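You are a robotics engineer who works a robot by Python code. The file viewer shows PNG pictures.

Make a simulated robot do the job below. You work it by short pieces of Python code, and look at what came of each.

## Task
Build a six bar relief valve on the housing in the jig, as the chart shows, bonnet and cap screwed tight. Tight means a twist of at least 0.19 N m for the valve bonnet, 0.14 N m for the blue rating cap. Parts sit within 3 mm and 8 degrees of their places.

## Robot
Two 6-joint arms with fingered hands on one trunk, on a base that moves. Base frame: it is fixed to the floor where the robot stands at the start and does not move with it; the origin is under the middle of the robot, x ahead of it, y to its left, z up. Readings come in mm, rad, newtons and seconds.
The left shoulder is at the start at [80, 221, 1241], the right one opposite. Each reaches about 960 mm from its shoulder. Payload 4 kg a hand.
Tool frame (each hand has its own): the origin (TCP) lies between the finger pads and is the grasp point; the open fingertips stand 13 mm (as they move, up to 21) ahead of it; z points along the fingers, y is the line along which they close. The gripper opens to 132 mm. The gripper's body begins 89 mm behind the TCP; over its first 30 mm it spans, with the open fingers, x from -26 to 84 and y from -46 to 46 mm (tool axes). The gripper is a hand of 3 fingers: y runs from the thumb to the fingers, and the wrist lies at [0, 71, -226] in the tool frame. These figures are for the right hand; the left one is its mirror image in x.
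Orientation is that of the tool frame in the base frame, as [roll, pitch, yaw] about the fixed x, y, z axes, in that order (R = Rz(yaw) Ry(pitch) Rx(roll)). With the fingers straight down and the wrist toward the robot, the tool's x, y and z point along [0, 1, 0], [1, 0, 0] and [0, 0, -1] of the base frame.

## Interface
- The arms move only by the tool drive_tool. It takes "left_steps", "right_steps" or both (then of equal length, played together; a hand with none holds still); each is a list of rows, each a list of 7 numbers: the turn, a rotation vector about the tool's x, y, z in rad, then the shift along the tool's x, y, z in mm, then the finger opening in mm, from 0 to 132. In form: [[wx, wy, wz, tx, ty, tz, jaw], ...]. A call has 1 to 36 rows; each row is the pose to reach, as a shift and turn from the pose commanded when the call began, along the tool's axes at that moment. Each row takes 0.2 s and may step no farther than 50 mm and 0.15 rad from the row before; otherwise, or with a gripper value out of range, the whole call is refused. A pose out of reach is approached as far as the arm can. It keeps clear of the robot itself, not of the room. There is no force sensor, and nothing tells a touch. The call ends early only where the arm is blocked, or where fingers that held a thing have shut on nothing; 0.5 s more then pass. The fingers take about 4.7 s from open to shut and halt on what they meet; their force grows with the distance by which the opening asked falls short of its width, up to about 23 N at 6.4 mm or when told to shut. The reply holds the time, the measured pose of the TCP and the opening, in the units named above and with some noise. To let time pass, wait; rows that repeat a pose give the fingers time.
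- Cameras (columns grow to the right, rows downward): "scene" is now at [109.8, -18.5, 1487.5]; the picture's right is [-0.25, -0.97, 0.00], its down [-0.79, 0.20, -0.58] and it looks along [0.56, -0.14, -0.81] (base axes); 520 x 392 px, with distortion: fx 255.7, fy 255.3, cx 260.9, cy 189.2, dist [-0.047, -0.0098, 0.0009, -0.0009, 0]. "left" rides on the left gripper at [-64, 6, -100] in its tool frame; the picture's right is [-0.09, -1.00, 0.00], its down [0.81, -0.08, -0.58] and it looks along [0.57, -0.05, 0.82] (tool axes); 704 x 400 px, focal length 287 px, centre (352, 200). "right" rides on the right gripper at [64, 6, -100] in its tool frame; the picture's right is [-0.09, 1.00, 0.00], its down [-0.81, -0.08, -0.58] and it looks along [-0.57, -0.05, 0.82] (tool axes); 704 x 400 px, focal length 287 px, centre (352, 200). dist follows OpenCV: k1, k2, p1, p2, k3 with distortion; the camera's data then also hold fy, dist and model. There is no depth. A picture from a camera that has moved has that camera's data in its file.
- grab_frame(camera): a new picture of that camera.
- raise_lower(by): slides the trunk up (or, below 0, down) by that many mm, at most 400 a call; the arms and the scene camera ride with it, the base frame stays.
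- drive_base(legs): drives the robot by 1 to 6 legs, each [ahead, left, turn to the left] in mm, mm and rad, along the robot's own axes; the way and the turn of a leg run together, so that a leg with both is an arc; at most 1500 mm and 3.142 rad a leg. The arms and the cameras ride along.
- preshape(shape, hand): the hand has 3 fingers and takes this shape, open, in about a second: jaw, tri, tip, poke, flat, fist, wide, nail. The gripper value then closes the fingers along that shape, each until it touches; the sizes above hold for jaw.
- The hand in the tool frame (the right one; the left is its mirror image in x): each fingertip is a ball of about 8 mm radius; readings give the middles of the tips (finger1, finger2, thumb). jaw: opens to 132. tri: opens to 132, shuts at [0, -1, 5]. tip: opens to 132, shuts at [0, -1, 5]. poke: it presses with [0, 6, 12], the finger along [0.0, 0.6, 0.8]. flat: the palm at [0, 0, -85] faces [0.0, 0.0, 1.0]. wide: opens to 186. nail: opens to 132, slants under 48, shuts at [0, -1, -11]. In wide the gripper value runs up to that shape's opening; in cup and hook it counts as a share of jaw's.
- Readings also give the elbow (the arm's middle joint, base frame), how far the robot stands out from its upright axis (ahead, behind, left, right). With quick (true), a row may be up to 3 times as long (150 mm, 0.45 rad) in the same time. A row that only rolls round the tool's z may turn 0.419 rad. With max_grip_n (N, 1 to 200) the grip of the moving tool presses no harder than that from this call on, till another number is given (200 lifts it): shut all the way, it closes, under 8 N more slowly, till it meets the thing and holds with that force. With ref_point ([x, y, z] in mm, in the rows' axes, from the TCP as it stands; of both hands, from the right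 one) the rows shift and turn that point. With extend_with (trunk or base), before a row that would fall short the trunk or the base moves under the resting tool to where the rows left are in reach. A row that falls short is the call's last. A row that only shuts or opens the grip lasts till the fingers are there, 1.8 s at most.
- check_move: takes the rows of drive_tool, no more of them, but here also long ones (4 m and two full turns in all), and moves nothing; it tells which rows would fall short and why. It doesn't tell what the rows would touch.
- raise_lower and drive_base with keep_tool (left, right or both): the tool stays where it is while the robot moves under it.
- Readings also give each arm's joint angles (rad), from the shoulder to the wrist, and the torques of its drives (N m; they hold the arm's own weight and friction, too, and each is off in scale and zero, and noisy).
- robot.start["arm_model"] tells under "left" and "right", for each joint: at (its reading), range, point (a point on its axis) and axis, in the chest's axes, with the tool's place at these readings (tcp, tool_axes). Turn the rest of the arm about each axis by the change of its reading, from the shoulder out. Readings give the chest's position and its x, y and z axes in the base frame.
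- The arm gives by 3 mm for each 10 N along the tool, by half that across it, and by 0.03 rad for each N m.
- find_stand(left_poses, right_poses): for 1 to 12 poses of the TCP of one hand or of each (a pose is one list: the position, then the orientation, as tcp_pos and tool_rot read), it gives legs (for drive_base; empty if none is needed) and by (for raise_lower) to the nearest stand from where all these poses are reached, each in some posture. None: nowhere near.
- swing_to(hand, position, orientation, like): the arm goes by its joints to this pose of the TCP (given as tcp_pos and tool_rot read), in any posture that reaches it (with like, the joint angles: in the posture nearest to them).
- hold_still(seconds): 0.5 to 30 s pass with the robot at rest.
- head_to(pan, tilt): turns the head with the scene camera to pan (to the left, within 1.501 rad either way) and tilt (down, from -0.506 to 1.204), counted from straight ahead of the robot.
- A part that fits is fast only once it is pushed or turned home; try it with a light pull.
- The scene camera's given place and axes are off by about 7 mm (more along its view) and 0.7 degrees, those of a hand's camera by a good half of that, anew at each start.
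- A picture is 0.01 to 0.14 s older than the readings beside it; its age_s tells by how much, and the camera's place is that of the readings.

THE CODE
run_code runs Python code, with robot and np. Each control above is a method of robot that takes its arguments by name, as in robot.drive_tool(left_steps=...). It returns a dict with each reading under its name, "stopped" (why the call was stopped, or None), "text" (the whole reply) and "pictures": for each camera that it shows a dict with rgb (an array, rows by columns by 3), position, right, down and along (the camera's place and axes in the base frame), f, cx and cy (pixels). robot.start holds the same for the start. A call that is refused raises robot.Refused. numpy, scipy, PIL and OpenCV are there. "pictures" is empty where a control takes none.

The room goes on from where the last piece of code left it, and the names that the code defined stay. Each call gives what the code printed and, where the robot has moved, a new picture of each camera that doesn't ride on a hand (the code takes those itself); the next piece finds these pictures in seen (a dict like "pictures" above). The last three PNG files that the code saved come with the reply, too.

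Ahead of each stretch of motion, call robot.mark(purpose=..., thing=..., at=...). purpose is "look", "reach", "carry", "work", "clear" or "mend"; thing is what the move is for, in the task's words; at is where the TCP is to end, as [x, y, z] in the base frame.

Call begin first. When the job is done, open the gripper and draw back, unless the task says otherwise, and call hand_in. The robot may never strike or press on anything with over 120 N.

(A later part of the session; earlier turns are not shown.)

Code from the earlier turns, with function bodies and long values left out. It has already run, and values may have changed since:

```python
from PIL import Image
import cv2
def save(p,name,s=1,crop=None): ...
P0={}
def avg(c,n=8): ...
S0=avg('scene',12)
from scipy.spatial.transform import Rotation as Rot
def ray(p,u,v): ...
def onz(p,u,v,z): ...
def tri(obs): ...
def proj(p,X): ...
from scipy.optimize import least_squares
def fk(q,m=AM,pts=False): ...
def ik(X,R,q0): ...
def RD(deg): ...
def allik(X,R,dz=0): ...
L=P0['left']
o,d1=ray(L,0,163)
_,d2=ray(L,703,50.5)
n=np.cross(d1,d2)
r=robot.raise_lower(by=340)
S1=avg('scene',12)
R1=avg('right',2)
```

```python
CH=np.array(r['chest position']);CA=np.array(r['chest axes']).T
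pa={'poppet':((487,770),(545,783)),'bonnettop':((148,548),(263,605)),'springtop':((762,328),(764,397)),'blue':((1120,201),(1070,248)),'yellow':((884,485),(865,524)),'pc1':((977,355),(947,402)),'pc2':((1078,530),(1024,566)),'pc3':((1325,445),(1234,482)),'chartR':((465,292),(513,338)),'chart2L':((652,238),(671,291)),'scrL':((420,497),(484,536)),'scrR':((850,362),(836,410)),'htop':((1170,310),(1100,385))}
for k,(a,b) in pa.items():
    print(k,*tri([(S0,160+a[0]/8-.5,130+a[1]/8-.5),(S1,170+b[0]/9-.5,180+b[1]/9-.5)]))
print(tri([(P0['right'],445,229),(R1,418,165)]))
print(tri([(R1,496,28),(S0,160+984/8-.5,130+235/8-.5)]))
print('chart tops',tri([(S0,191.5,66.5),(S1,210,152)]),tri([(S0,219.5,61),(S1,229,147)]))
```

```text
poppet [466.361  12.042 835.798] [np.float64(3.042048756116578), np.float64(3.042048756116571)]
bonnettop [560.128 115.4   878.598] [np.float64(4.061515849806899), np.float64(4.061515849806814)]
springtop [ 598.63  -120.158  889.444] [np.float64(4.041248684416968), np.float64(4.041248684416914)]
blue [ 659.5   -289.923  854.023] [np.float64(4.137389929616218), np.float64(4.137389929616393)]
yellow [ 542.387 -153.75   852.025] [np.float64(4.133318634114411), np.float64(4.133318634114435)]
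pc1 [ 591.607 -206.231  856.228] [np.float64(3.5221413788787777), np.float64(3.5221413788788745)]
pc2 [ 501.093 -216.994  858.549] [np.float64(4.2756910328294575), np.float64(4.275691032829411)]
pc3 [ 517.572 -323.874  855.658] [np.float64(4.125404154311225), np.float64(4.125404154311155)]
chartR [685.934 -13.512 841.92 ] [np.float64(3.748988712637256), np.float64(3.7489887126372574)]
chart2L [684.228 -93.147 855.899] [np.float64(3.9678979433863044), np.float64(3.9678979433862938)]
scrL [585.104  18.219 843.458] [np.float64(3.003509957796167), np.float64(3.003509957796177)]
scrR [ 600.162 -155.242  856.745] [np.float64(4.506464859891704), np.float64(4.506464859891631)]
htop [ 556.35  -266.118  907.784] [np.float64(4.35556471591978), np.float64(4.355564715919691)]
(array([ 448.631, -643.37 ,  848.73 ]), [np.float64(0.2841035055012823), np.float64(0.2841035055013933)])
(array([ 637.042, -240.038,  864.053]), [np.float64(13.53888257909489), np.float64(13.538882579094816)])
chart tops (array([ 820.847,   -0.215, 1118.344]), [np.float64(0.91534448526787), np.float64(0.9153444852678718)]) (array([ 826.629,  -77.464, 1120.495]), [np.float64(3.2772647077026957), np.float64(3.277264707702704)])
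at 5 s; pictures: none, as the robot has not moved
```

```python
for z in [920,950]:
    print('z',z)
    q=[0,.2,0,1.3,-.4,-.8,-2.5]
    for d in range(170,-181,-25):
        q,e=ik(np.array([555,-285,z]),RD(d),q);print(d,q,round(e,3))
for nm,X in [('poppet',[458,-8,880]),('pre',[458,-8,1000]),('spring',[598,-140,885]),('bonnet',[558,95,875]),('cap',[657,-310,862])]:
    for d in [130,150,170]:
        print(nm,d,*allik(X,RD(d)))
qs=np.array(r['right_joint angles']);qe=allik([458,-8,1000],RD(150))
for q1 in qe:
    print(q1)
    for s in np.linspace(0,1,7): print('  ',fk(qs+(q1-qs)*s)[0])
```

```text
z 920
170 [ 0.107  0.082  0.     1.407 -0.107 -0.793 -3.002] 0.037
145 [ 0.057  0.109  0.     1.377 -0.441 -0.915 -2.419] 0.0
120 [ 0.007  0.172  0.     1.297 -0.65  -1.158 -1.928] 0.0
95 [-0.013  0.26   0.     1.178 -0.705 -1.422 -1.542] 0.0
70 [-0.004  0.36   0.     1.034 -0.65  -1.655 -1.185] 0.0
45 [ 0.027  0.456  0.     0.883 -0.503 -1.828 -0.819] 0.0
20 [ 0.074  0.533  0.     0.756 -0.285 -1.928 -0.434] 0.0
-5 [ 0.129  0.567  0.     0.696 -0.029 -1.961 -0.043] 0.0
-30 [ 0.184  0.545  0.     0.736  0.232 -1.94   0.349] 0.0
-55 [ 0.233  0.475  0.     0.853  0.461 -1.856  0.737] 0.0
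-80 [ 0.269  0.381  0.     1.001  0.626 -1.698  1.107] 0.0
-105 [ 0.283  0.281  0.     1.149  0.702 -1.476  1.464] 0.0
-130 [ 0.27   0.189  0.     1.275  0.673 -1.216  1.838] 0.0
-155 [ 0.226  0.12   0.     1.364  0.503 -0.962  2.299] 0.0
-180 [ 0.158  0.085  0.     1.406  0.141 -0.804  2.922] 0.0
z 950
170 [ 0.104  0.07   0.     1.51  -0.107 -0.883 -3.002] 0.044
145 [ 0.057  0.096  0.     1.481 -0.414 -0.998 -2.465] 0.0
120 [ 0.007  0.157  0.     1.404 -0.628 -1.232 -1.987] 0.0
95 [-0.013  0.242  0.     1.292 -0.698 -1.495 -1.604] 0.0
70 [-0.004  0.335  0.     1.159 -0.658 -1.735 -1.248] 0.0
45 [ 0.027  0.423  0.     1.027 -0.521 -1.924 -0.876] 0.0
20 [ 0.076  0.507  0.     0.873 -0.299 -2.007 -0.472] 0.041
-5 [ 0.129  0.599  0.     0.695 -0.03  -2.007 -0.045] 0.078
-30 [ 0.182  0.534  0.     0.821  0.243 -2.007  0.378] 0.056
-55 [ 0.233  0.439  0.     1.001  0.479 -1.957  0.791] 0.0
-80 [ 0.269  0.355  0.     1.13   0.636 -1.781  1.169] 0.0
-105 [ 0.283  0.262  0.     1.265  0.698 -1.55   1.526] 0.0
-130 [ 0.27   0.174  0.     1.383  0.654 -1.289  1.899] 0.0
-155 [ 0.226  0.107  0.     1.468  0.475 -1.042  2.35 ] 0.0
-180 [ 0.158  0.073  0.     1.509  0.13  -0.894  2.939] 0.0
poppet 130 [-0.679  0.167  0.     1.183 -0.712 -1.39  -1.442] [-0.679  0.167  0.     1.183  2.43   1.39   1.7  ]
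poppet 150 [-0.667  0.096  0.     1.273 -0.704 -1.173 -1.734] [-0.667  0.096  0.     1.273  2.437  1.173  1.408]
poppet 170 [-0.633  0.037  0.     1.343 -0.608 -0.95  -2.082] [-0.633  0.037  0.     1.343  2.534  0.951  1.06 ]
pre 130 [-0.679  0.116  0.     1.602 -0.702 -1.671 -1.68 ] [-0.679  0.116  0.     1.602  2.439  1.671  1.461]
pre 150 [-0.667  0.052  0.     1.679 -0.645 -1.457 -1.967] [-0.667  0.052  0.     1.679  2.497  1.458  1.175]
pre 170 [-0.633 -0.003  0.     1.741 -0.511 -1.256 -2.294] [-0.633 -0.003  0.     1.742  2.631  1.256  0.847]
spring 130 [-0.279  0.378  0.     0.898 -0.73  -1.078 -1.697] [-0.279  0.378  0.     0.898  2.412  1.078  1.444]
spring 150 [-0.25   0.305  0.     1.008 -0.625 -0.876 -2.067] [-0.25   0.305  0.     1.008  2.517  0.876  1.075]
spring 170 [-0.206  0.259  0.     1.073 -0.377 -0.706 -2.552] [-0.206  0.259  0.     1.073  2.765  0.706  0.589]
bonnet 130
bonnet 150
bonnet 170 [-0.679  0.558  0.     0.565 -0.762 -0.778 -1.824] [-0.679  0.558  0.     0.566  2.379  0.778  1.318]
cap 130
cap 150 [ 0.104  0.579  0.     0.48  -0.602 -0.481 -2.265] [0.104 0.579 0.    0.481 2.54  0.481 0.876]
cap 170
[-0.667  0.052  0.     1.679 -0.645 -1.457 -1.967]
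   [ 256.62  -220.852 1629.405]
   [ 193.136 -154.29  1717.331]
   [ 284.561  -74.021 1839.831]
   [ 500.183   34.273 1820.018]
   [ 670.976  126.822 1582.291]
   [ 652.147  120.843 1240.557]
   [ 458.   -8. 1000.]
[-0.667  0.052  0.     1.679  2.497  1.458  1.175]
   [ 256.62  -220.852 1629.405]
   [ 292.355 -287.879 1625.134]
   [ 395.308 -321.948 1604.039]
   [ 523.783 -291.623 1523.566]
   [ 606.288 -200.923 1371.981]
   [ 586.401  -89.629 1179.209]
   [ 458.   -8. 1000.]
at 5 s; pictures: none, as the robot has not moved
```

```python
def rpy(R): return Rot.from_matrix(R).as_euler('xyz').tolist()
def pose(r): return np.array(r['right_tcp_pos'],float),Rot.from_euler('xyz',r['right_tool_rot']).as_matrix()
def show(r):
    X,R=pose(r)
    print('t',r['time_s'],'stop',r['stopped'],'tcp',X,'yaw %.1f'%np.degrees(np.arctan2(R[1,1],R[0,1])),'z',R[:,2],'w',r['right_gripper_width'],'\n tips',r['right_fingertips'],'\n q',r['right_joint angles'],'tq',r['right_joint torques'],'chest',r['chest position'])
V={}
def snap(name,s=2,n=6):
    p=avg('right',n);p['state']=r;V[name]=p;save(p,name+'.png',s);return p
robot.mark(purpose="reach",thing="poppet",at=[458,-8,1010])
r=robot.swing_to(hand='right',position=[458,-8,1010],orientation=rpy(RD(150)),like=[-0.667,0.052,0,1.679,-0.645,-1.457,-1.967])
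show(r);print(r['text'][:300])
p=snap('v1');print({k:v for k,v in p.items() if k not in('rgb','r','state')})
```

```text
t 11.3 stop None tcp [ 457.6   -8.3 1011. ] yaw 150.1 z [-0.001  0.001 -1.   ] w 131.9 
 tips [[12.0, 74.1, 4.9], [-11.7, 73.4, 5.5], [-0.7, -75.1, 4.3]] 
 q [-0.665, 0.051, 0.0, 1.714, -0.642, -1.48, -1.986] tq [1.61, 8.58, 0.14, 8.21, -0.72, 0.21, -0.05] chest [3.9, 0.9, 1581.5]
time_s: 11.3
left_tcp_pos: [694.2, 445.7, 1289.6]
left_tool_rot: [2.173, -0.291, 1.724]
left_gripper_width: 132.0
left_shape: jaw
left_fingertips: [[-12.2, 74.0, 4.9], [12.5, 73.9, 4.8], [-0.1, -75.8, 4.0]]
left_joint angles: [0.302, 0.506, 0.0, 1.785, -0.257, -1.958, -0.325]
left_joint torques: [0.
{'position': array([ 422.2,  -60. , 1109.1]), 'right': array([-0.817,  0.577,  0.001]), 'down': array([0.472, 0.668, 0.575]), 'along': array([ 0.331,  0.47 , -0.818]), 'f': 286.7, 'cx': 352.0, 'cy': 200.0, 'age_s': 0.035}
at 11 s; pictures: scene, v1.png
```

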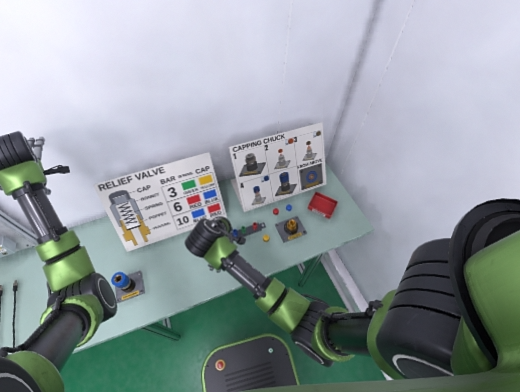

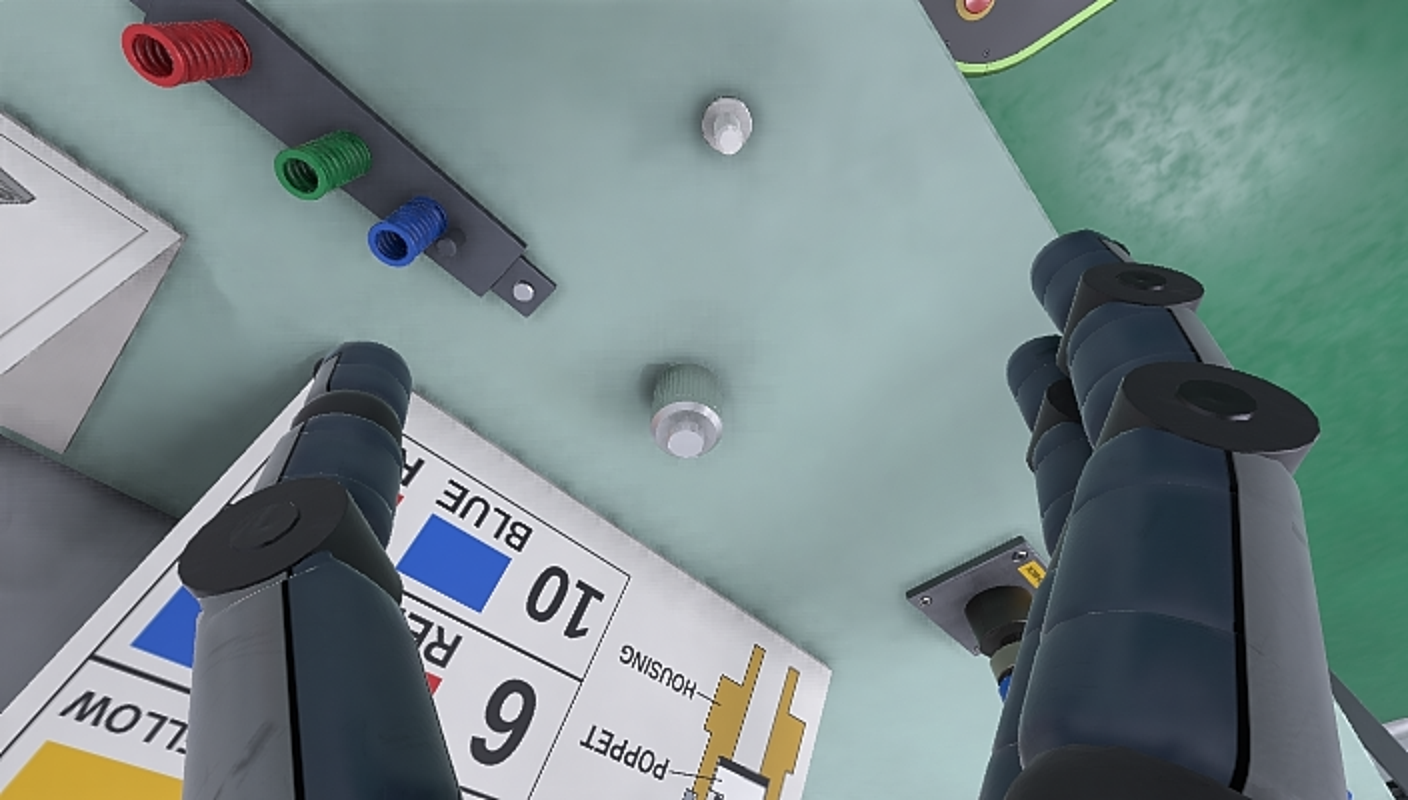

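```python
from PIL import ImageDraw
def zoom(p,c,half,s,name=None,curves=(),grid=True):
    u0,v0=int(round(c[0]-half[0])),int(round(c[1]-half[1]))
    im=Image.fromarray(p['rgb']).crop((u0,v0,u0+2*half[0],v0+2*half[1])).resize((2*half[0]*s,2*half[1]*s),Image.BICUBIC)
    d=ImageDraw.Draw(im)
    if grid:
        st=10 if s>=5 else 20
        for u in range(-(-u0//st)*st,u0+2*half[0],st):
            x=(u-u0+.5)*s;d.line([x,0,x,8],fill='yellow');d.text((x+2,8),str(u),fill='yellow')
        for v in range(-(-v0//st)*st,v0+2*half[1],st):
            y=(v-v0+.5)*s;d.line([0,y,8,y],fill='yellow');d.text((10,y-5),str(v),fill='yellow')
    for cv,col in curves:
        for u,v in cv:
            x=(u-u0+.5)*s;y=(v-v0+.5)*s;d.ellipse([x-1,y-1,x+1,y+1],fill=col)
    if name: im.save(name)
    return im
def hcat(ims,name):
    W=sum(i.width for i in ims);H=max(i.height for i in ims);o=Image.new('RGB',(W,H));x=0
    for i in ims:o.paste(i,(x,0));x+=i.width
    o.save(name)
p=V['v1']
hcat([zoom(p,(363,62),(24,30),12),zoom(p,(343,205),(28,30),12)],'a.png')
zoom(p,(160,75),(120,75),6,'b.png')
src=np.float32([[20+50/7-.5,60+303/7-.5],[20+1203/7-.5,60+47/7-.5],[20+1388/7-.5,60+745/7-.5],[20+425/7-.5,60+1030/7-.5]])
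K=np.array([[S0['f'],0,S0['cx']],[0,S0['fy'],S0['cy']],[0,0,1]])
H=cv2.getPerspectiveTransform(src,np.float32([[0,0],[1290,0],[1290,900],[0,900]]))
Image.fromarray(cv2.warpPerspective(S0['rgb'],H,(700,900),flags=cv2.INTER_CUBIC)).save('c.png')
print(onz(p,363.5,61,853),onz(p,364.5,70,880),onz(p,343,197,848),onz(p,76,26,893))
```

```text
[438.345 -20.408 853.   ] [439.428 -19.108 880.   ] [533.592  81.046 848.   ] [ 575.889 -150.702  893.   ]
at 11 s; pictures: a.png, b.png, c.png
```

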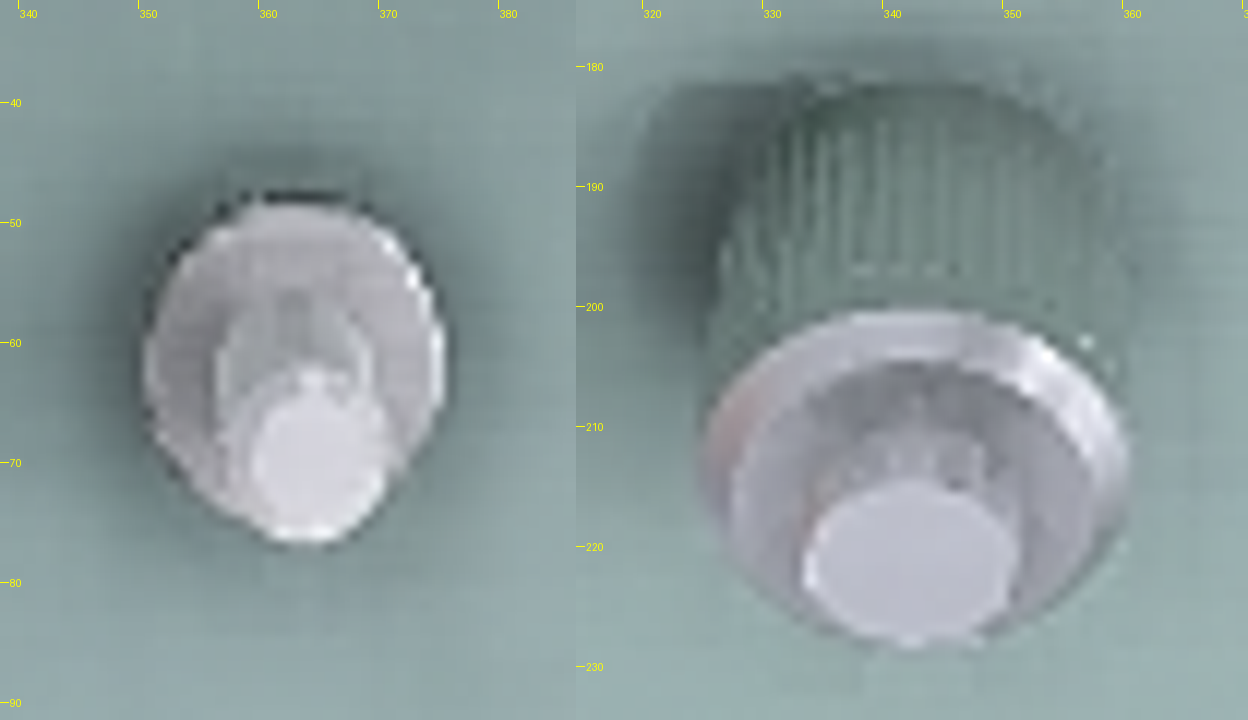

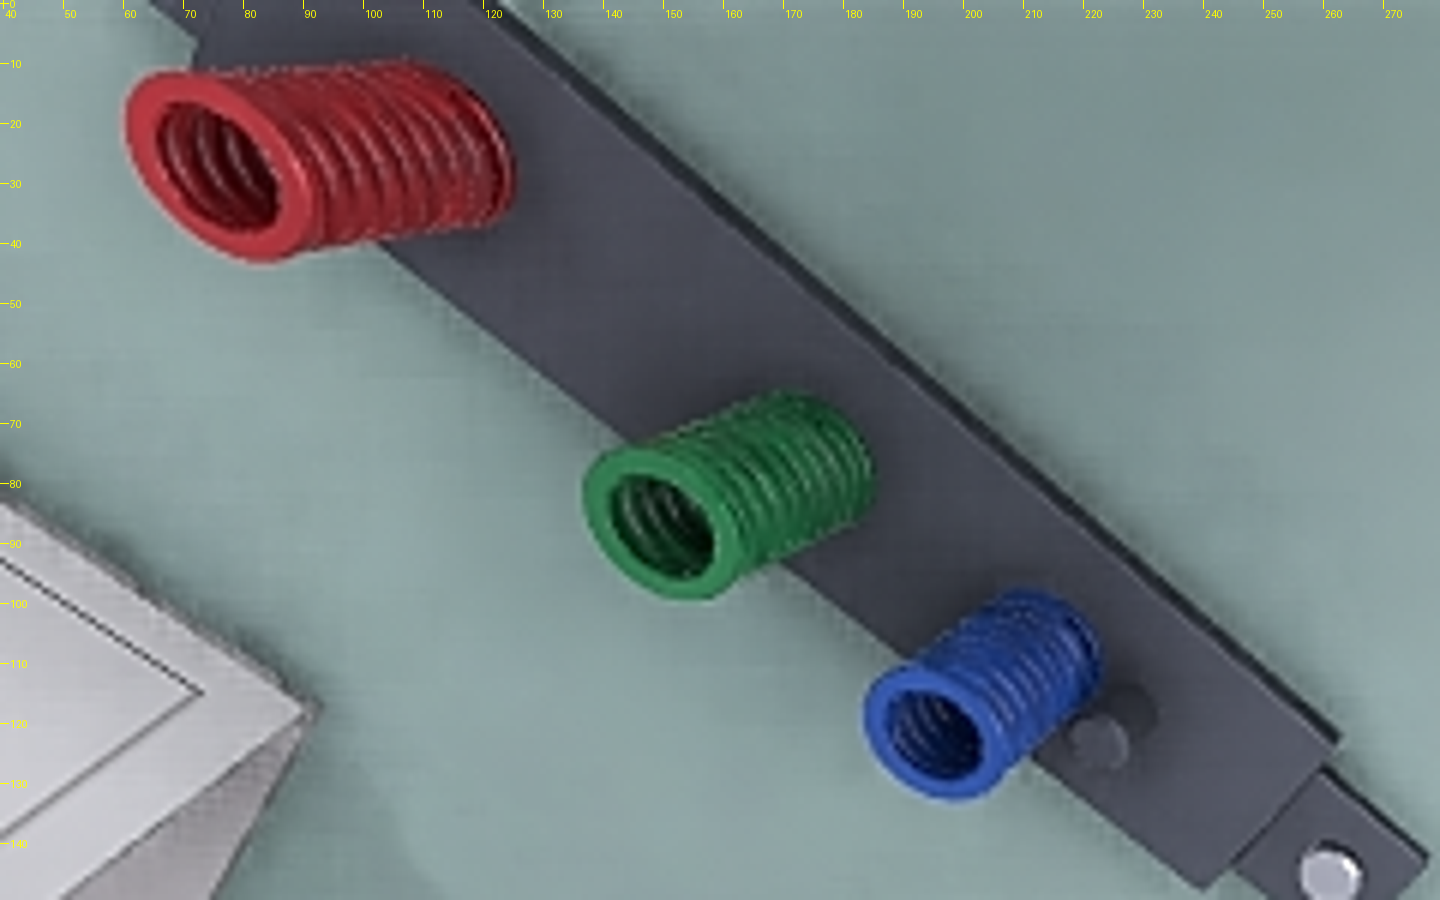

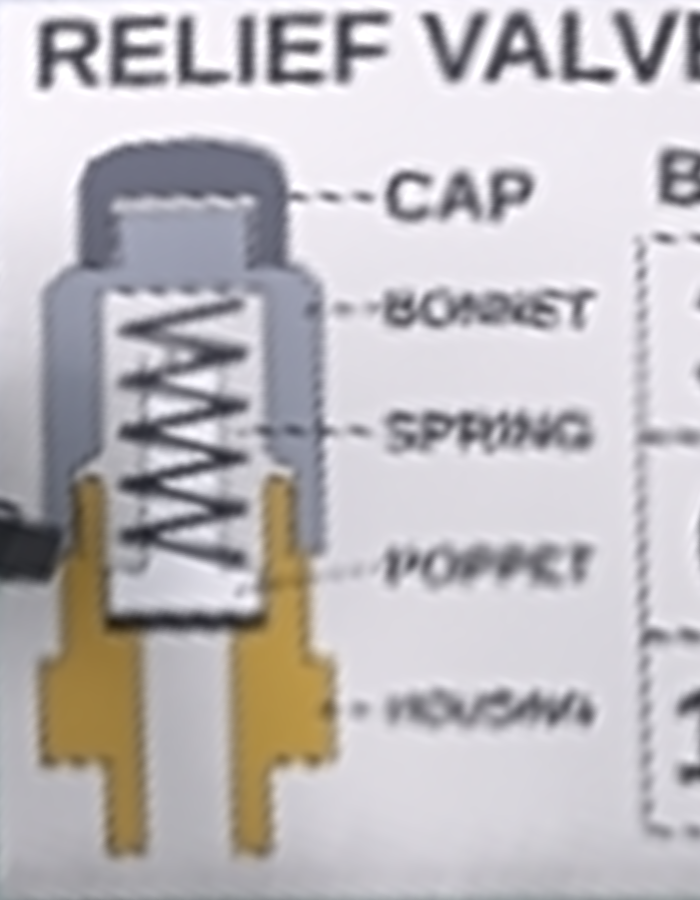

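```python
Xc=np.array([458,-8,1010.]);Rc=RD(150);Wc=132.
def send(poses,**kw):
    """poses: list of (X,R,w) in the base frame"""
    global Xc,Rc,Wc,r
    rows=[[*Rot.from_matrix(Rc.T@R).as_rotvec(),*(Rc.T@(np.array(X)-Xc)),float(w)] for X,R,w in poses]
    rows=[[float(a) for a in row] for row in rows]
    if kw.pop('check',False):
        return robot.check_move(right_steps=rows)
    r=robot.drive_tool(right_steps=rows,**kw)
    Xc,Rc,Wc=np.array(poses[-1][0],float),poses[-1][1],poses[-1][2]
    show(r)
    if r['stopped']: print('!!!',r['text'])
    return r
def ease(n):
    s=np.arange(1,n+1)/n;return s*s*(3-2*s)
def line(X,R=None,w=None,n=None,X0=None,Ra=None):
    X0=Xc if X0 is None else np.array(X0,float);Ra=Rc if Ra is None else Ra
    X=np.array(X,float);R=Ra if R is None else R;w=Wc if w is None else w
    rv=Rot.from_matrix(R@Ra.T).as_rotvec()
    if n is None: n=int(max(2,np.ceil(1.5*np.linalg.norm(X-X0)/30),np.ceil(1.5*np.linalg.norm(rv)/.13)))
    return [(X0+(X-X0)*s,Rot.from_rotvec(rv*s).as_matrix()@Ra,w) for s in ease(n)]
robot.mark(purpose="reach",thing="poppet",at=[439,-20,930])
send(line([439,-20,930],RD(180),32,n=15))
print(r.keys())
p=snap('v2');print({k:v for k,v in p.items() if k not in('rgb','r','state')})
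```

```text
t 14.8 stop None tcp [439.9 -20.1 929.8] yaw 179.9 z [-0.006 -0.004 -1.   ] w 32.3 
 tips [[11.9, 24.3, 5.0], [-11.7, 24.6, 5.1], [0.0, -24.9, 4.2]] 
 q [-0.611, -0.075, 0.0, 1.62, -0.456, -0.997, -2.388] tq [1.37, 7.13, -0.09, 7.78, -0.46, 0.56, 0.0] chest [3.6, 0.7, 1581.5]
dict_keys(['stopped', 'text', 'time_s', 'left_tcp_pos', 'left_tool_rot', 'left_gripper_width', 'left_shape', 'left_fingertips', 'left_joint angles', 'left_joint torques', 'left_elbow', 'right_tcp_pos', 'right_tool_rot', 'right_gripper_width', 'right_shape', 'right_fingertips', 'right_joint angles', 'right_joint torques', 'right_elbow', "right joints allow a turn about the tool's z of", 'trunk travel left (down, up)', 'robot x, y, heading', 'stands out', 'chest position', 'chest axes', 'head pan, tilt', 'pictures'])
{'position': array([ 433.5,  -82.7, 1030. ]), 'right': array([-0.996,  0.093,  0.004]), 'down': array([0.079, 0.816, 0.573]), 'along': array([ 0.05 ,  0.571, -0.82 ]), 'f': 286.7, 'cx': 352.0, 'cy': 200.0, 'age_s': 0.041}
at 15 s; pictures: scene, v2.png
```

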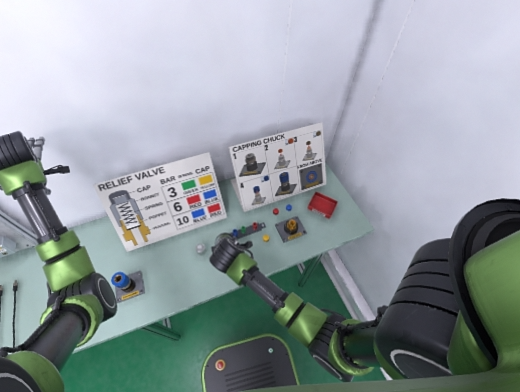

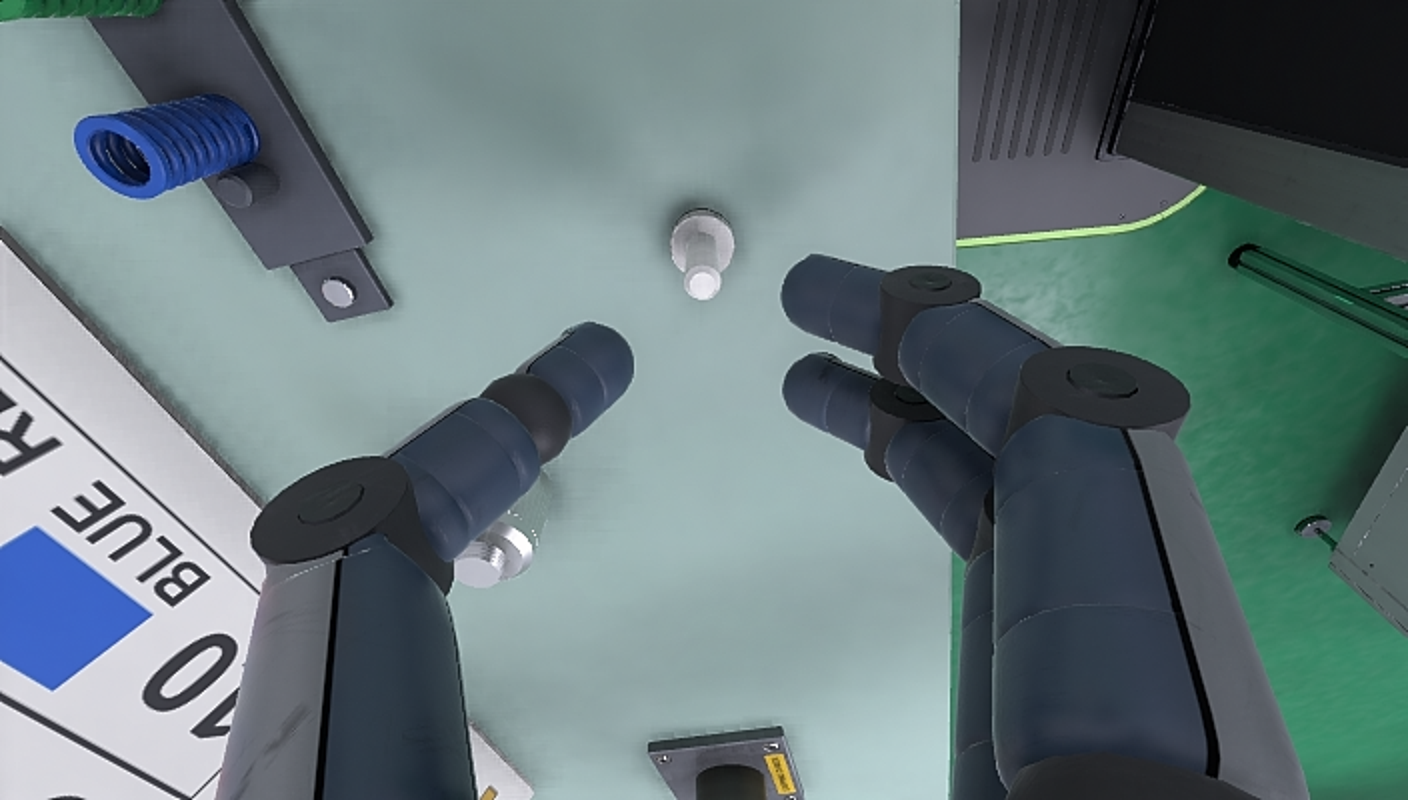

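```python
def camtool(p):
    X,R=pose(p['state'])
    return R.T@(p['position']-X),R.T@np.c_[p['right'],p['down'],p['along']]
for k in V: print(k,*camtool(V[k]))
def sphere_outline(p,C,rad,n=40):
    o=np.array(p['position']);d=C-o;D=np.linalg.norm(d);d/=D
    a=np.cross(d,[0.3,.2,1]);a/=np.linalg.norm(a);b=np.cross(d,a);t=np.linspace(0,2*np.pi,n,endpoint=False)
    rr=D*np.tan(np.arcsin(rad/D))
    return proj(p,C+rr*(np.outer(np.cos(t),a)+np.outer(np.sin(t),b)))
def circ(p,C,rad,n=48,ax=None):
    t=np.linspace(0,2*np.pi,n,endpoint=False)
    a,b=np.array([1.,0,0]),np.array([0,1.,0])
    if ax is not None:
        ax=np.array(ax)/np.linalg.norm(ax);a=np.cross(b,ax);a/=np.linalg.norm(a);b=np.cross(ax,a)
    return proj(p,np.array(C)+rad*(np.outer(np.cos(t),a)+np.outer(np.sin(t),b)))
def tipcurves(p):
    X,R=pose(p['state'])
    return [(sphere_outline(p,X+R@np.array(t),8.2),'red') for t in p['state']['right_fingertips']]
p=V['v2']
zoom(p,(355,160),(85,65),8,'a.png',tipcurves(p))
q=V['v1']
hcat([zoom(q,(182,195),(40,40),8,None,tipcurves(q)),zoom(q,(535,160),(45,55),8,None,tipcurves(q))],'b.png')
hcat([zoom(p,(160,130),(45,50),8),zoom(q,(250,135),(40,40),8)],'c.png')
print(r["right joints allow a turn about the tool's z of"])
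```

```text
v1 [ 62.467   5.051 -98.092] [[-0.092 -0.815 -0.573]
 [ 0.996 -0.075 -0.054]
 [ 0.    -0.575  0.818]]
v2 [ 63.008   6.884 -99.912] [[-0.092 -0.814 -0.574]
 [ 0.996 -0.074 -0.054]
 [ 0.001 -0.576  0.817]]
[1.745, -0.349]
at 15 s; pictures: a.png, b.png, c.png
```

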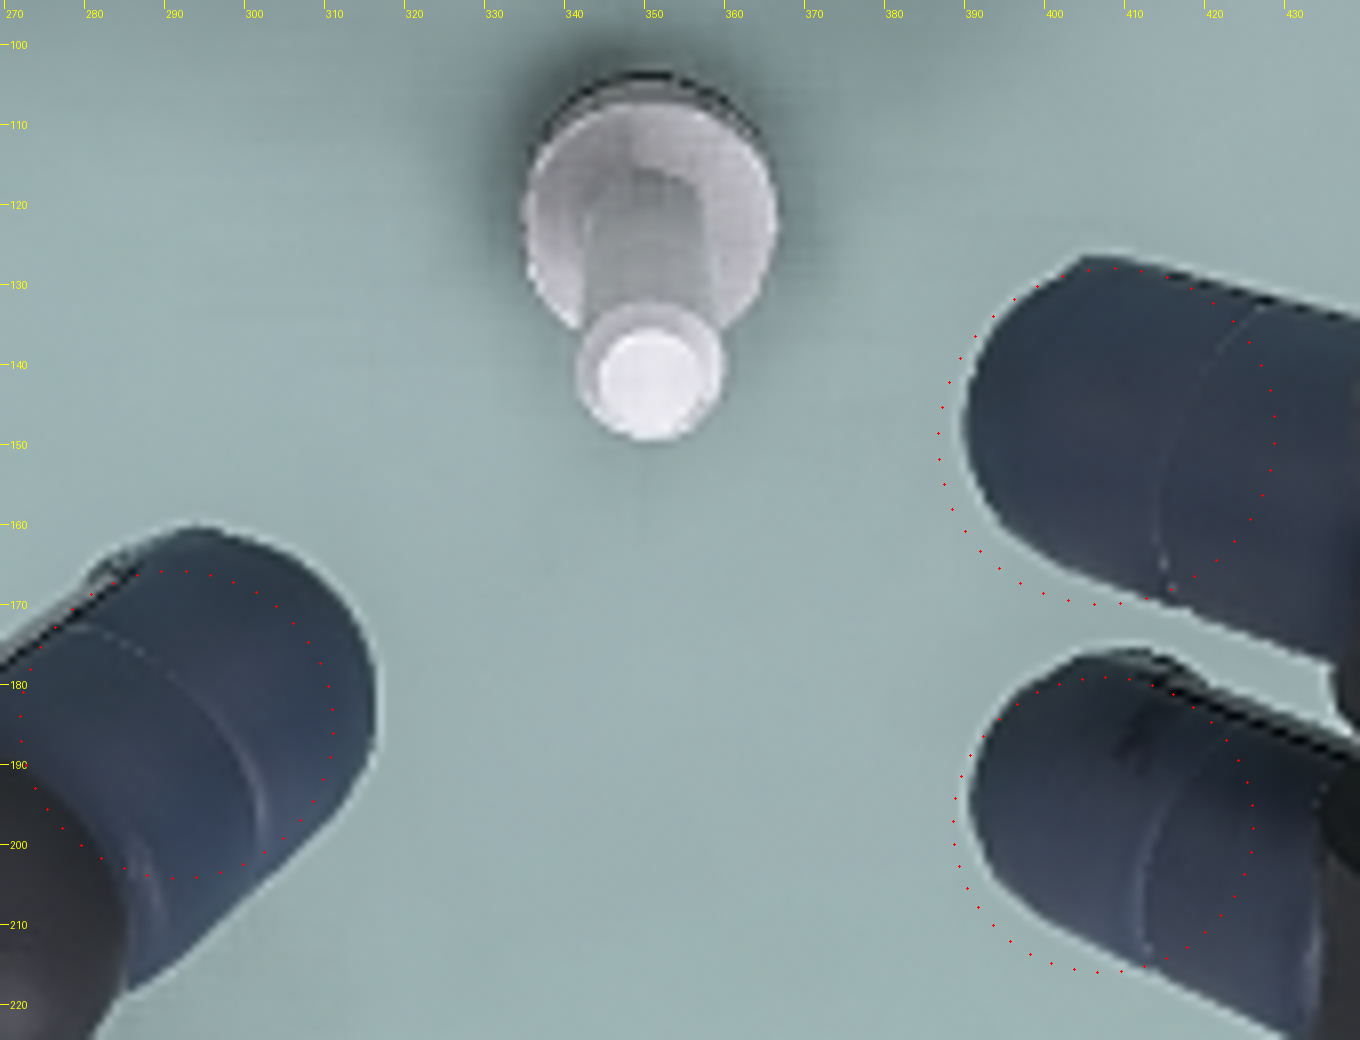

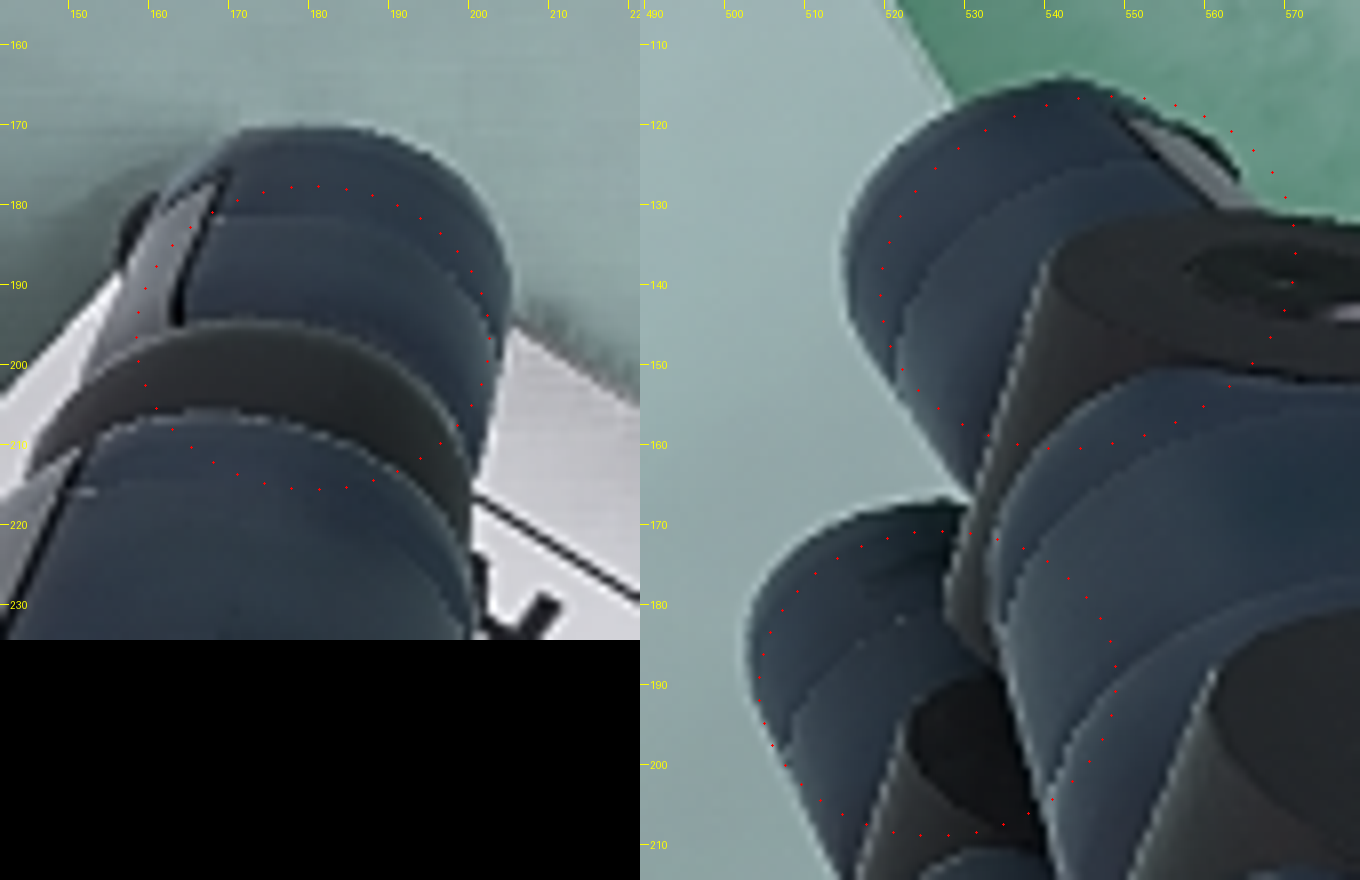

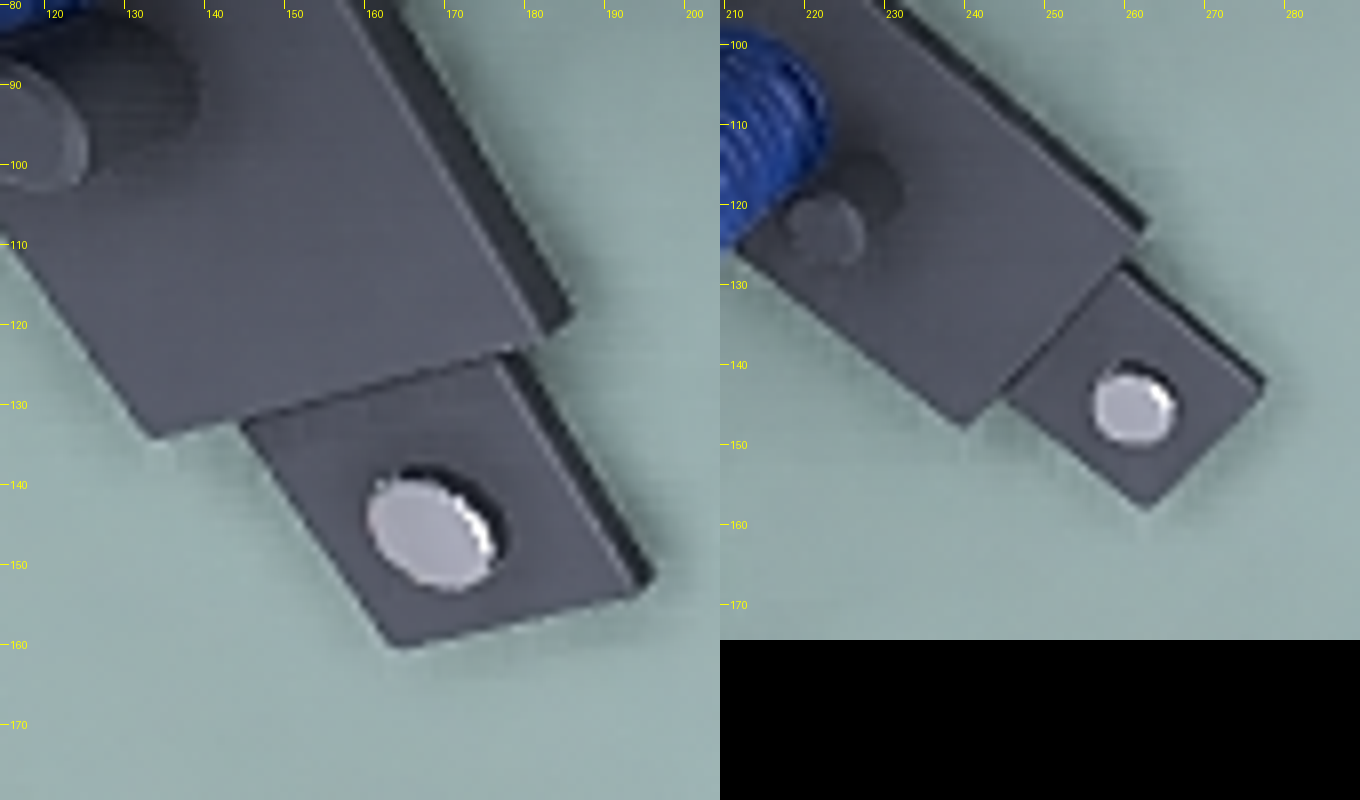

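```python
for i in range(4):
    g=robot.grab_frame(camera='right')['pictures']['right'];print(g['position'],g['along']*1000,g['right']*1000)
F={'popTop':{'v1':(364.5,70.5),'v2':(350.8,142.2)},
 'popDisc':{'v1':(363.0,62.0),'v2':(350.8,122.6)},
 'screw':{'v1':(260.7,145.7),'v2':(167.8,146.3)},
 'rk1':{'v1':(239.8,148.2),'v2':(133.4,134.7)},
 'rk2':{'v1':(262.6,158.4),'v2':(163.3,161.0)},
 'rk3t':{'v1':(277.9,142.0),'v2':(196.4,151.0)},
 'rk4t':{'v1':(263.2,122.0),'v2':(186.2,118.4)},
 'peg':{'v1':(222.7,123.2),'v2':(117.0,95.3)},
 'bluespr':{'v1':(195.3,121.6),'v2':(58.5,77.5)}}
for k,o in F.items(): print(k,*tri([(V[v],*uv) for v,uv in o.items()]))
```

```text
[ 433.5  -82.7 1030. ] [  49.8  570.5 -819.8] [-995.7   93.     4.3]
[ 433.5  -82.7 1030. ] [  49.8  570.5 -819.8] [-995.7   93.     4.3]
[ 433.5  -82.7 1030. ] [  49.8  570.5 -819.8] [-995.7   93.     4.3]
[ 433.5  -82.7 1030. ] [  49.8  570.5 -819.8] [-995.7   93.     4.3]
popTop [439.351 -19.623 884.519] [np.float64(0.0763165904382791), np.float64(0.07631659043836052)]
popDisc [439.077 -20.585 856.849] [np.float64(0.24057809903148572), np.float64(0.2405780990315607)]
screw [557.533 -16.85  859.008] [np.float64(0.06080208977311633), np.float64(0.06080208977306858)]
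rk1 [575.65  -26.345 858.681] [np.float64(0.021642721503870765), np.float64(0.021642721503799225)]
rk2 [567.208  -5.86  856.432] [np.float64(0.14663700002890975), np.float64(0.14663700002890534)]
rk3t [545.485  -8.701 851.212] [np.float64(0.09879079513265031), np.float64(0.09879079513257737)]
rk4t [542.803 -31.008 851.24 ] [np.float64(0.15204108171567093), np.float64(0.15204108171559808)]
peg [562.677 -52.371 870.647] [np.float64(0.04905615968431924), np.float64(0.04905615968436265)]
bluespr [565.611 -66.313 893.442] [np.float64(0.2532618199799419), np.float64(0.2532618199798476)]
at 15 s; pictures: none, as the robot has not moved
```

```python
RCT=camtool(V['v2'])[1];u_,s_,vt=np.linalg.svd((RCT+camtool(V['v1'])[1])/2);RCT=u_@vt
f=286.7
def cray(u,v):
    d=RCT@np.array([(u-352)/f,(v-200)/f,1]);return d/np.linalg.norm(d)
O=[]
def addo(view,i,o,pts):
    for x,y in pts:O.append((np.array(V[view]['state']['right_fingertips'][i]),i,cray(o[0]+x/8-.5,o[1]+y/8-.5)))
addo('v2',2,(270,95),[(200,527),(280,552),(340,605),(376,690),(372,750),(340,805)])
addo('v2',0,(270,95),[(1020,298),(975,360),(962,430),(980,495),(1030,548),(1085,256)])
addo('v2',1,(270,95),[(1060,665),(1000,715),(968,795),(990,870),(1040,920)])
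addo('v1',2,(142,155),[(320,127),(420,150),(490,215),(513,290)])
addo('v1',0,(410,105),[(1060,77),(950,110),(870,175),(842,255),(865,335)])
addo('v1',1,(410,105),[(930,498),(830,522),(765,575),(745,640),(760,705)])
def res(x): return [np.linalg.norm(np.cross(C-x[:3],d))-x[3+(i==2)] for C,i,d in O]
s=least_squares(res,[64,6,-100,8,8]);print(s.x,np.round(s.fun,2))
```

```text
[  61.865    5.786 -100.473    7.999    9.463] [-0.18 -0.29 -0.22  0.09  0.18 -0.09 -0.29 -0.1   0.07  0.15  0.08 -0.13  0.35  0.24  0.4   0.09 -0.12  0.17  0.33  0.14 -0.12 -0.24 -0.19  0.28  0.39  0.24
  0.34 -0.12 -0.21 -0.52 -0.71]
at 15 s; pictures: none, as the robot has not moved
```

```python
CT=np.array([61.9,5.8,-100.4])
def vpose(p):
    R=np.c_[p['right'],p['down'],p['along']]@RCT.T
    return p['position']-R@CT,R
def tipcurves(p):
    X,R=vpose(p)
    return [(sphere_outline(p,X+R@np.array(t),[8,8,9.3][i]),'red') for i,t in enumerate(p['state']['right_fingertips'])]
print(vpose(V['v1'])[0],vpose(V['v2'])[0])
pop=np.array([439.2,-20.0,885])
goal=pop+[0,0,.5]-RD(180)@np.array([0,3.6,0])
off=vpose(V['v2'])[0]-Xc;print(off)
robot.mark(purpose="reach",thing="poppet",at=(goal-off).tolist())
send(line(goal-off,RD(180),24,n=7))
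p=snap('v3');Xv,Rv=vpose(p);print(Xv,Rv.T@(pop-Xv))
zoom(p,(355,165),(85,65),8,'a.png',tipcurves(p)+[(circ(p,pop,3.5),'green'),(circ(p,[439.2,-20,857],10),'green')]);
```

```text
[ 457.919   -9.22  1008.649] [438.827 -21.138 929.364]
[-0.173 -1.138 -0.636]
t 16.6 stop None tcp [443.1 -18.5 887.7] yaw 179.9 z [-0.006 -0.004 -1.   ] w 23.3 
 tips [[11.8, 19.8, 5.1], [-11.9, 18.8, 4.8], [-0.4, -21.1, 4.2]] 
 q [-0.607, -0.04, 0.0, 1.454, -0.497, -0.878, -2.316] tq [0.79, 6.74, 0.21, 7.56, -0.64, 0.47, 0.03] chest [3.8, 0.8, 1581.5]
[443.082 -19.524 885.676] [0.487 3.875 0.706]
at 17 s; pictures: scene, v3.png, a.png
```

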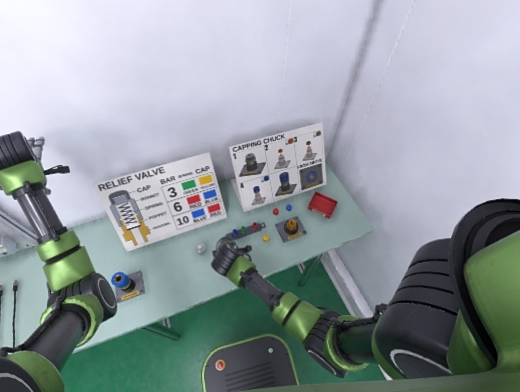

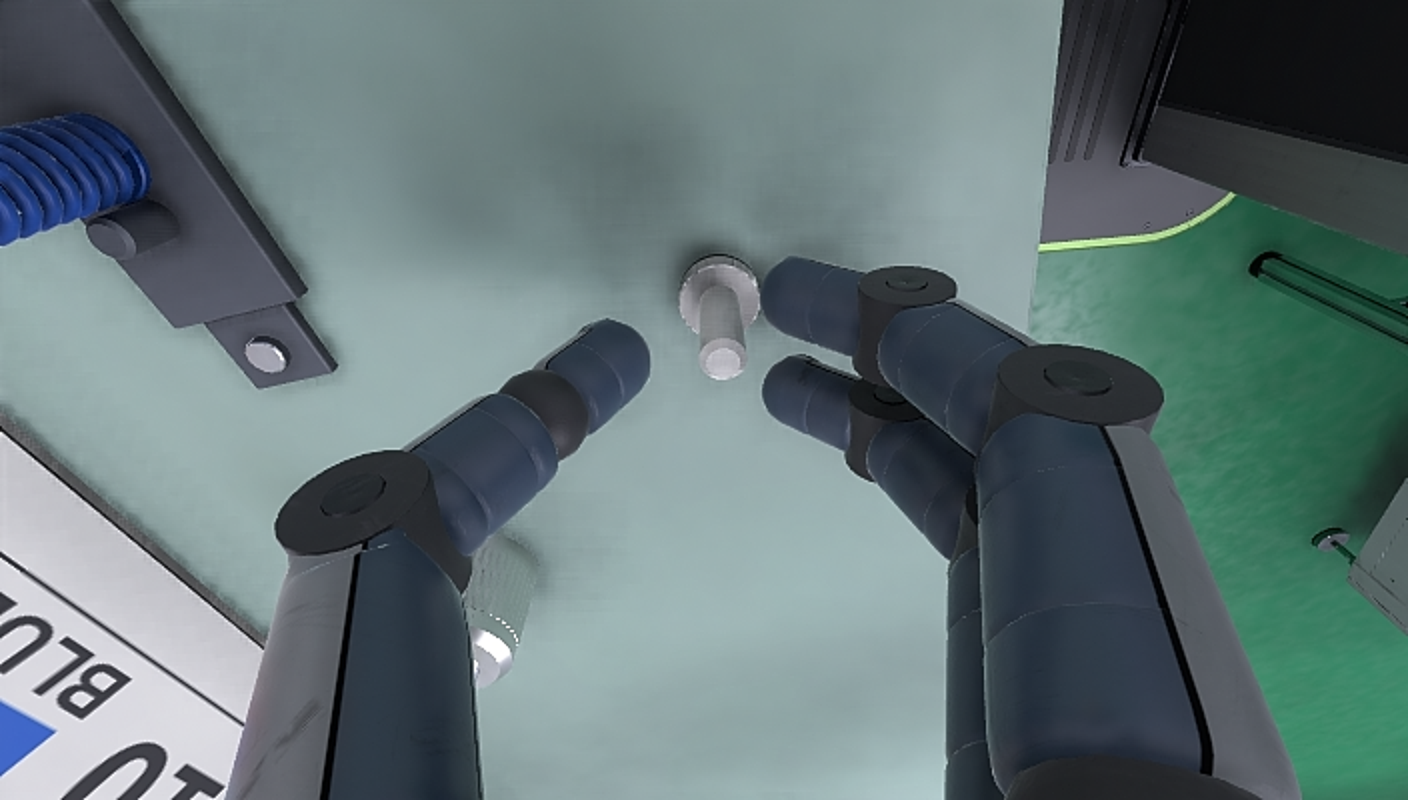

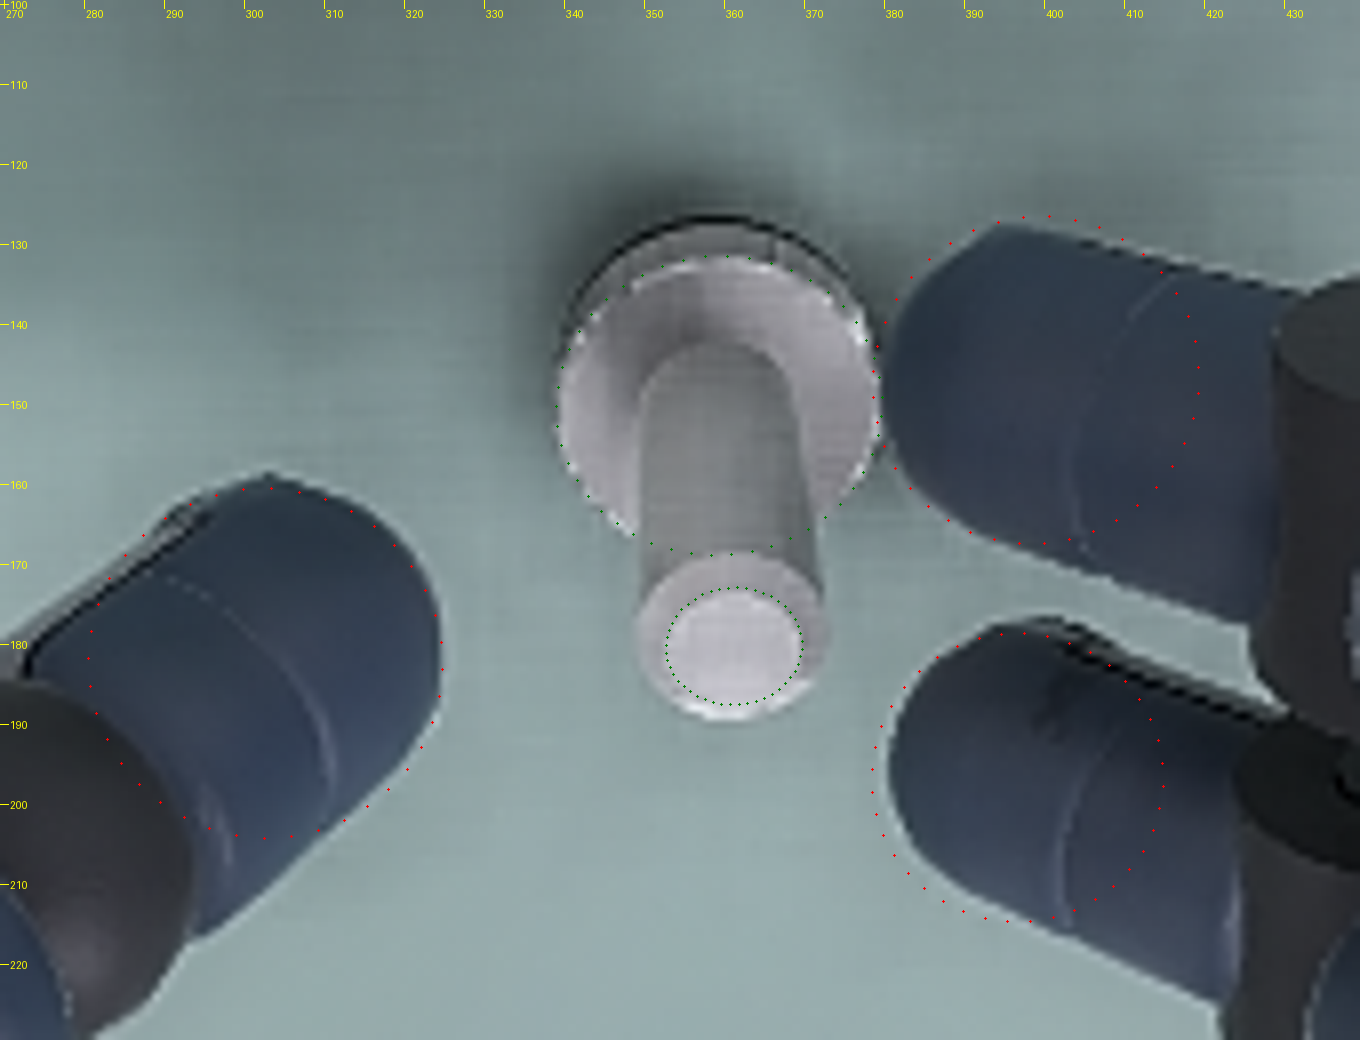

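```python
send([(Xc,Rc,10)],max_grip_n=4)
p=snap('v4');Xv,Rv=vpose(p);print(Xv,Rv.T@(pop-Xv))
zoom(p,(355,165),(85,65),8,'a.png',tipcurves(p)+[(circ(p,pop,3.5),'green'),(circ(p,[439.2,-20,857],10),'green')]);
```

```text
t 17.9 stop None tcp [442.7 -18.7 887.2] yaw 179.9 z [-0.006 -0.004 -1.   ] w 11.8 
 tips [[11.5, 13.4, 5.1], [-12.0, 13.9, 5.4], [0.4, -12.8, 4.5]] 
 q [-0.607, -0.04, 0.0, 1.452, -0.499, -0.876, -2.316] tq [1.58, 6.9, 0.42, 7.31, -0.53, 0.37, -0.03] chest [3.8, 0.7, 1581.5]
[442.759 -19.724 885.176] [0.287 3.556 0.203]
at 18 s; pictures: scene, v4.png, a.png
```

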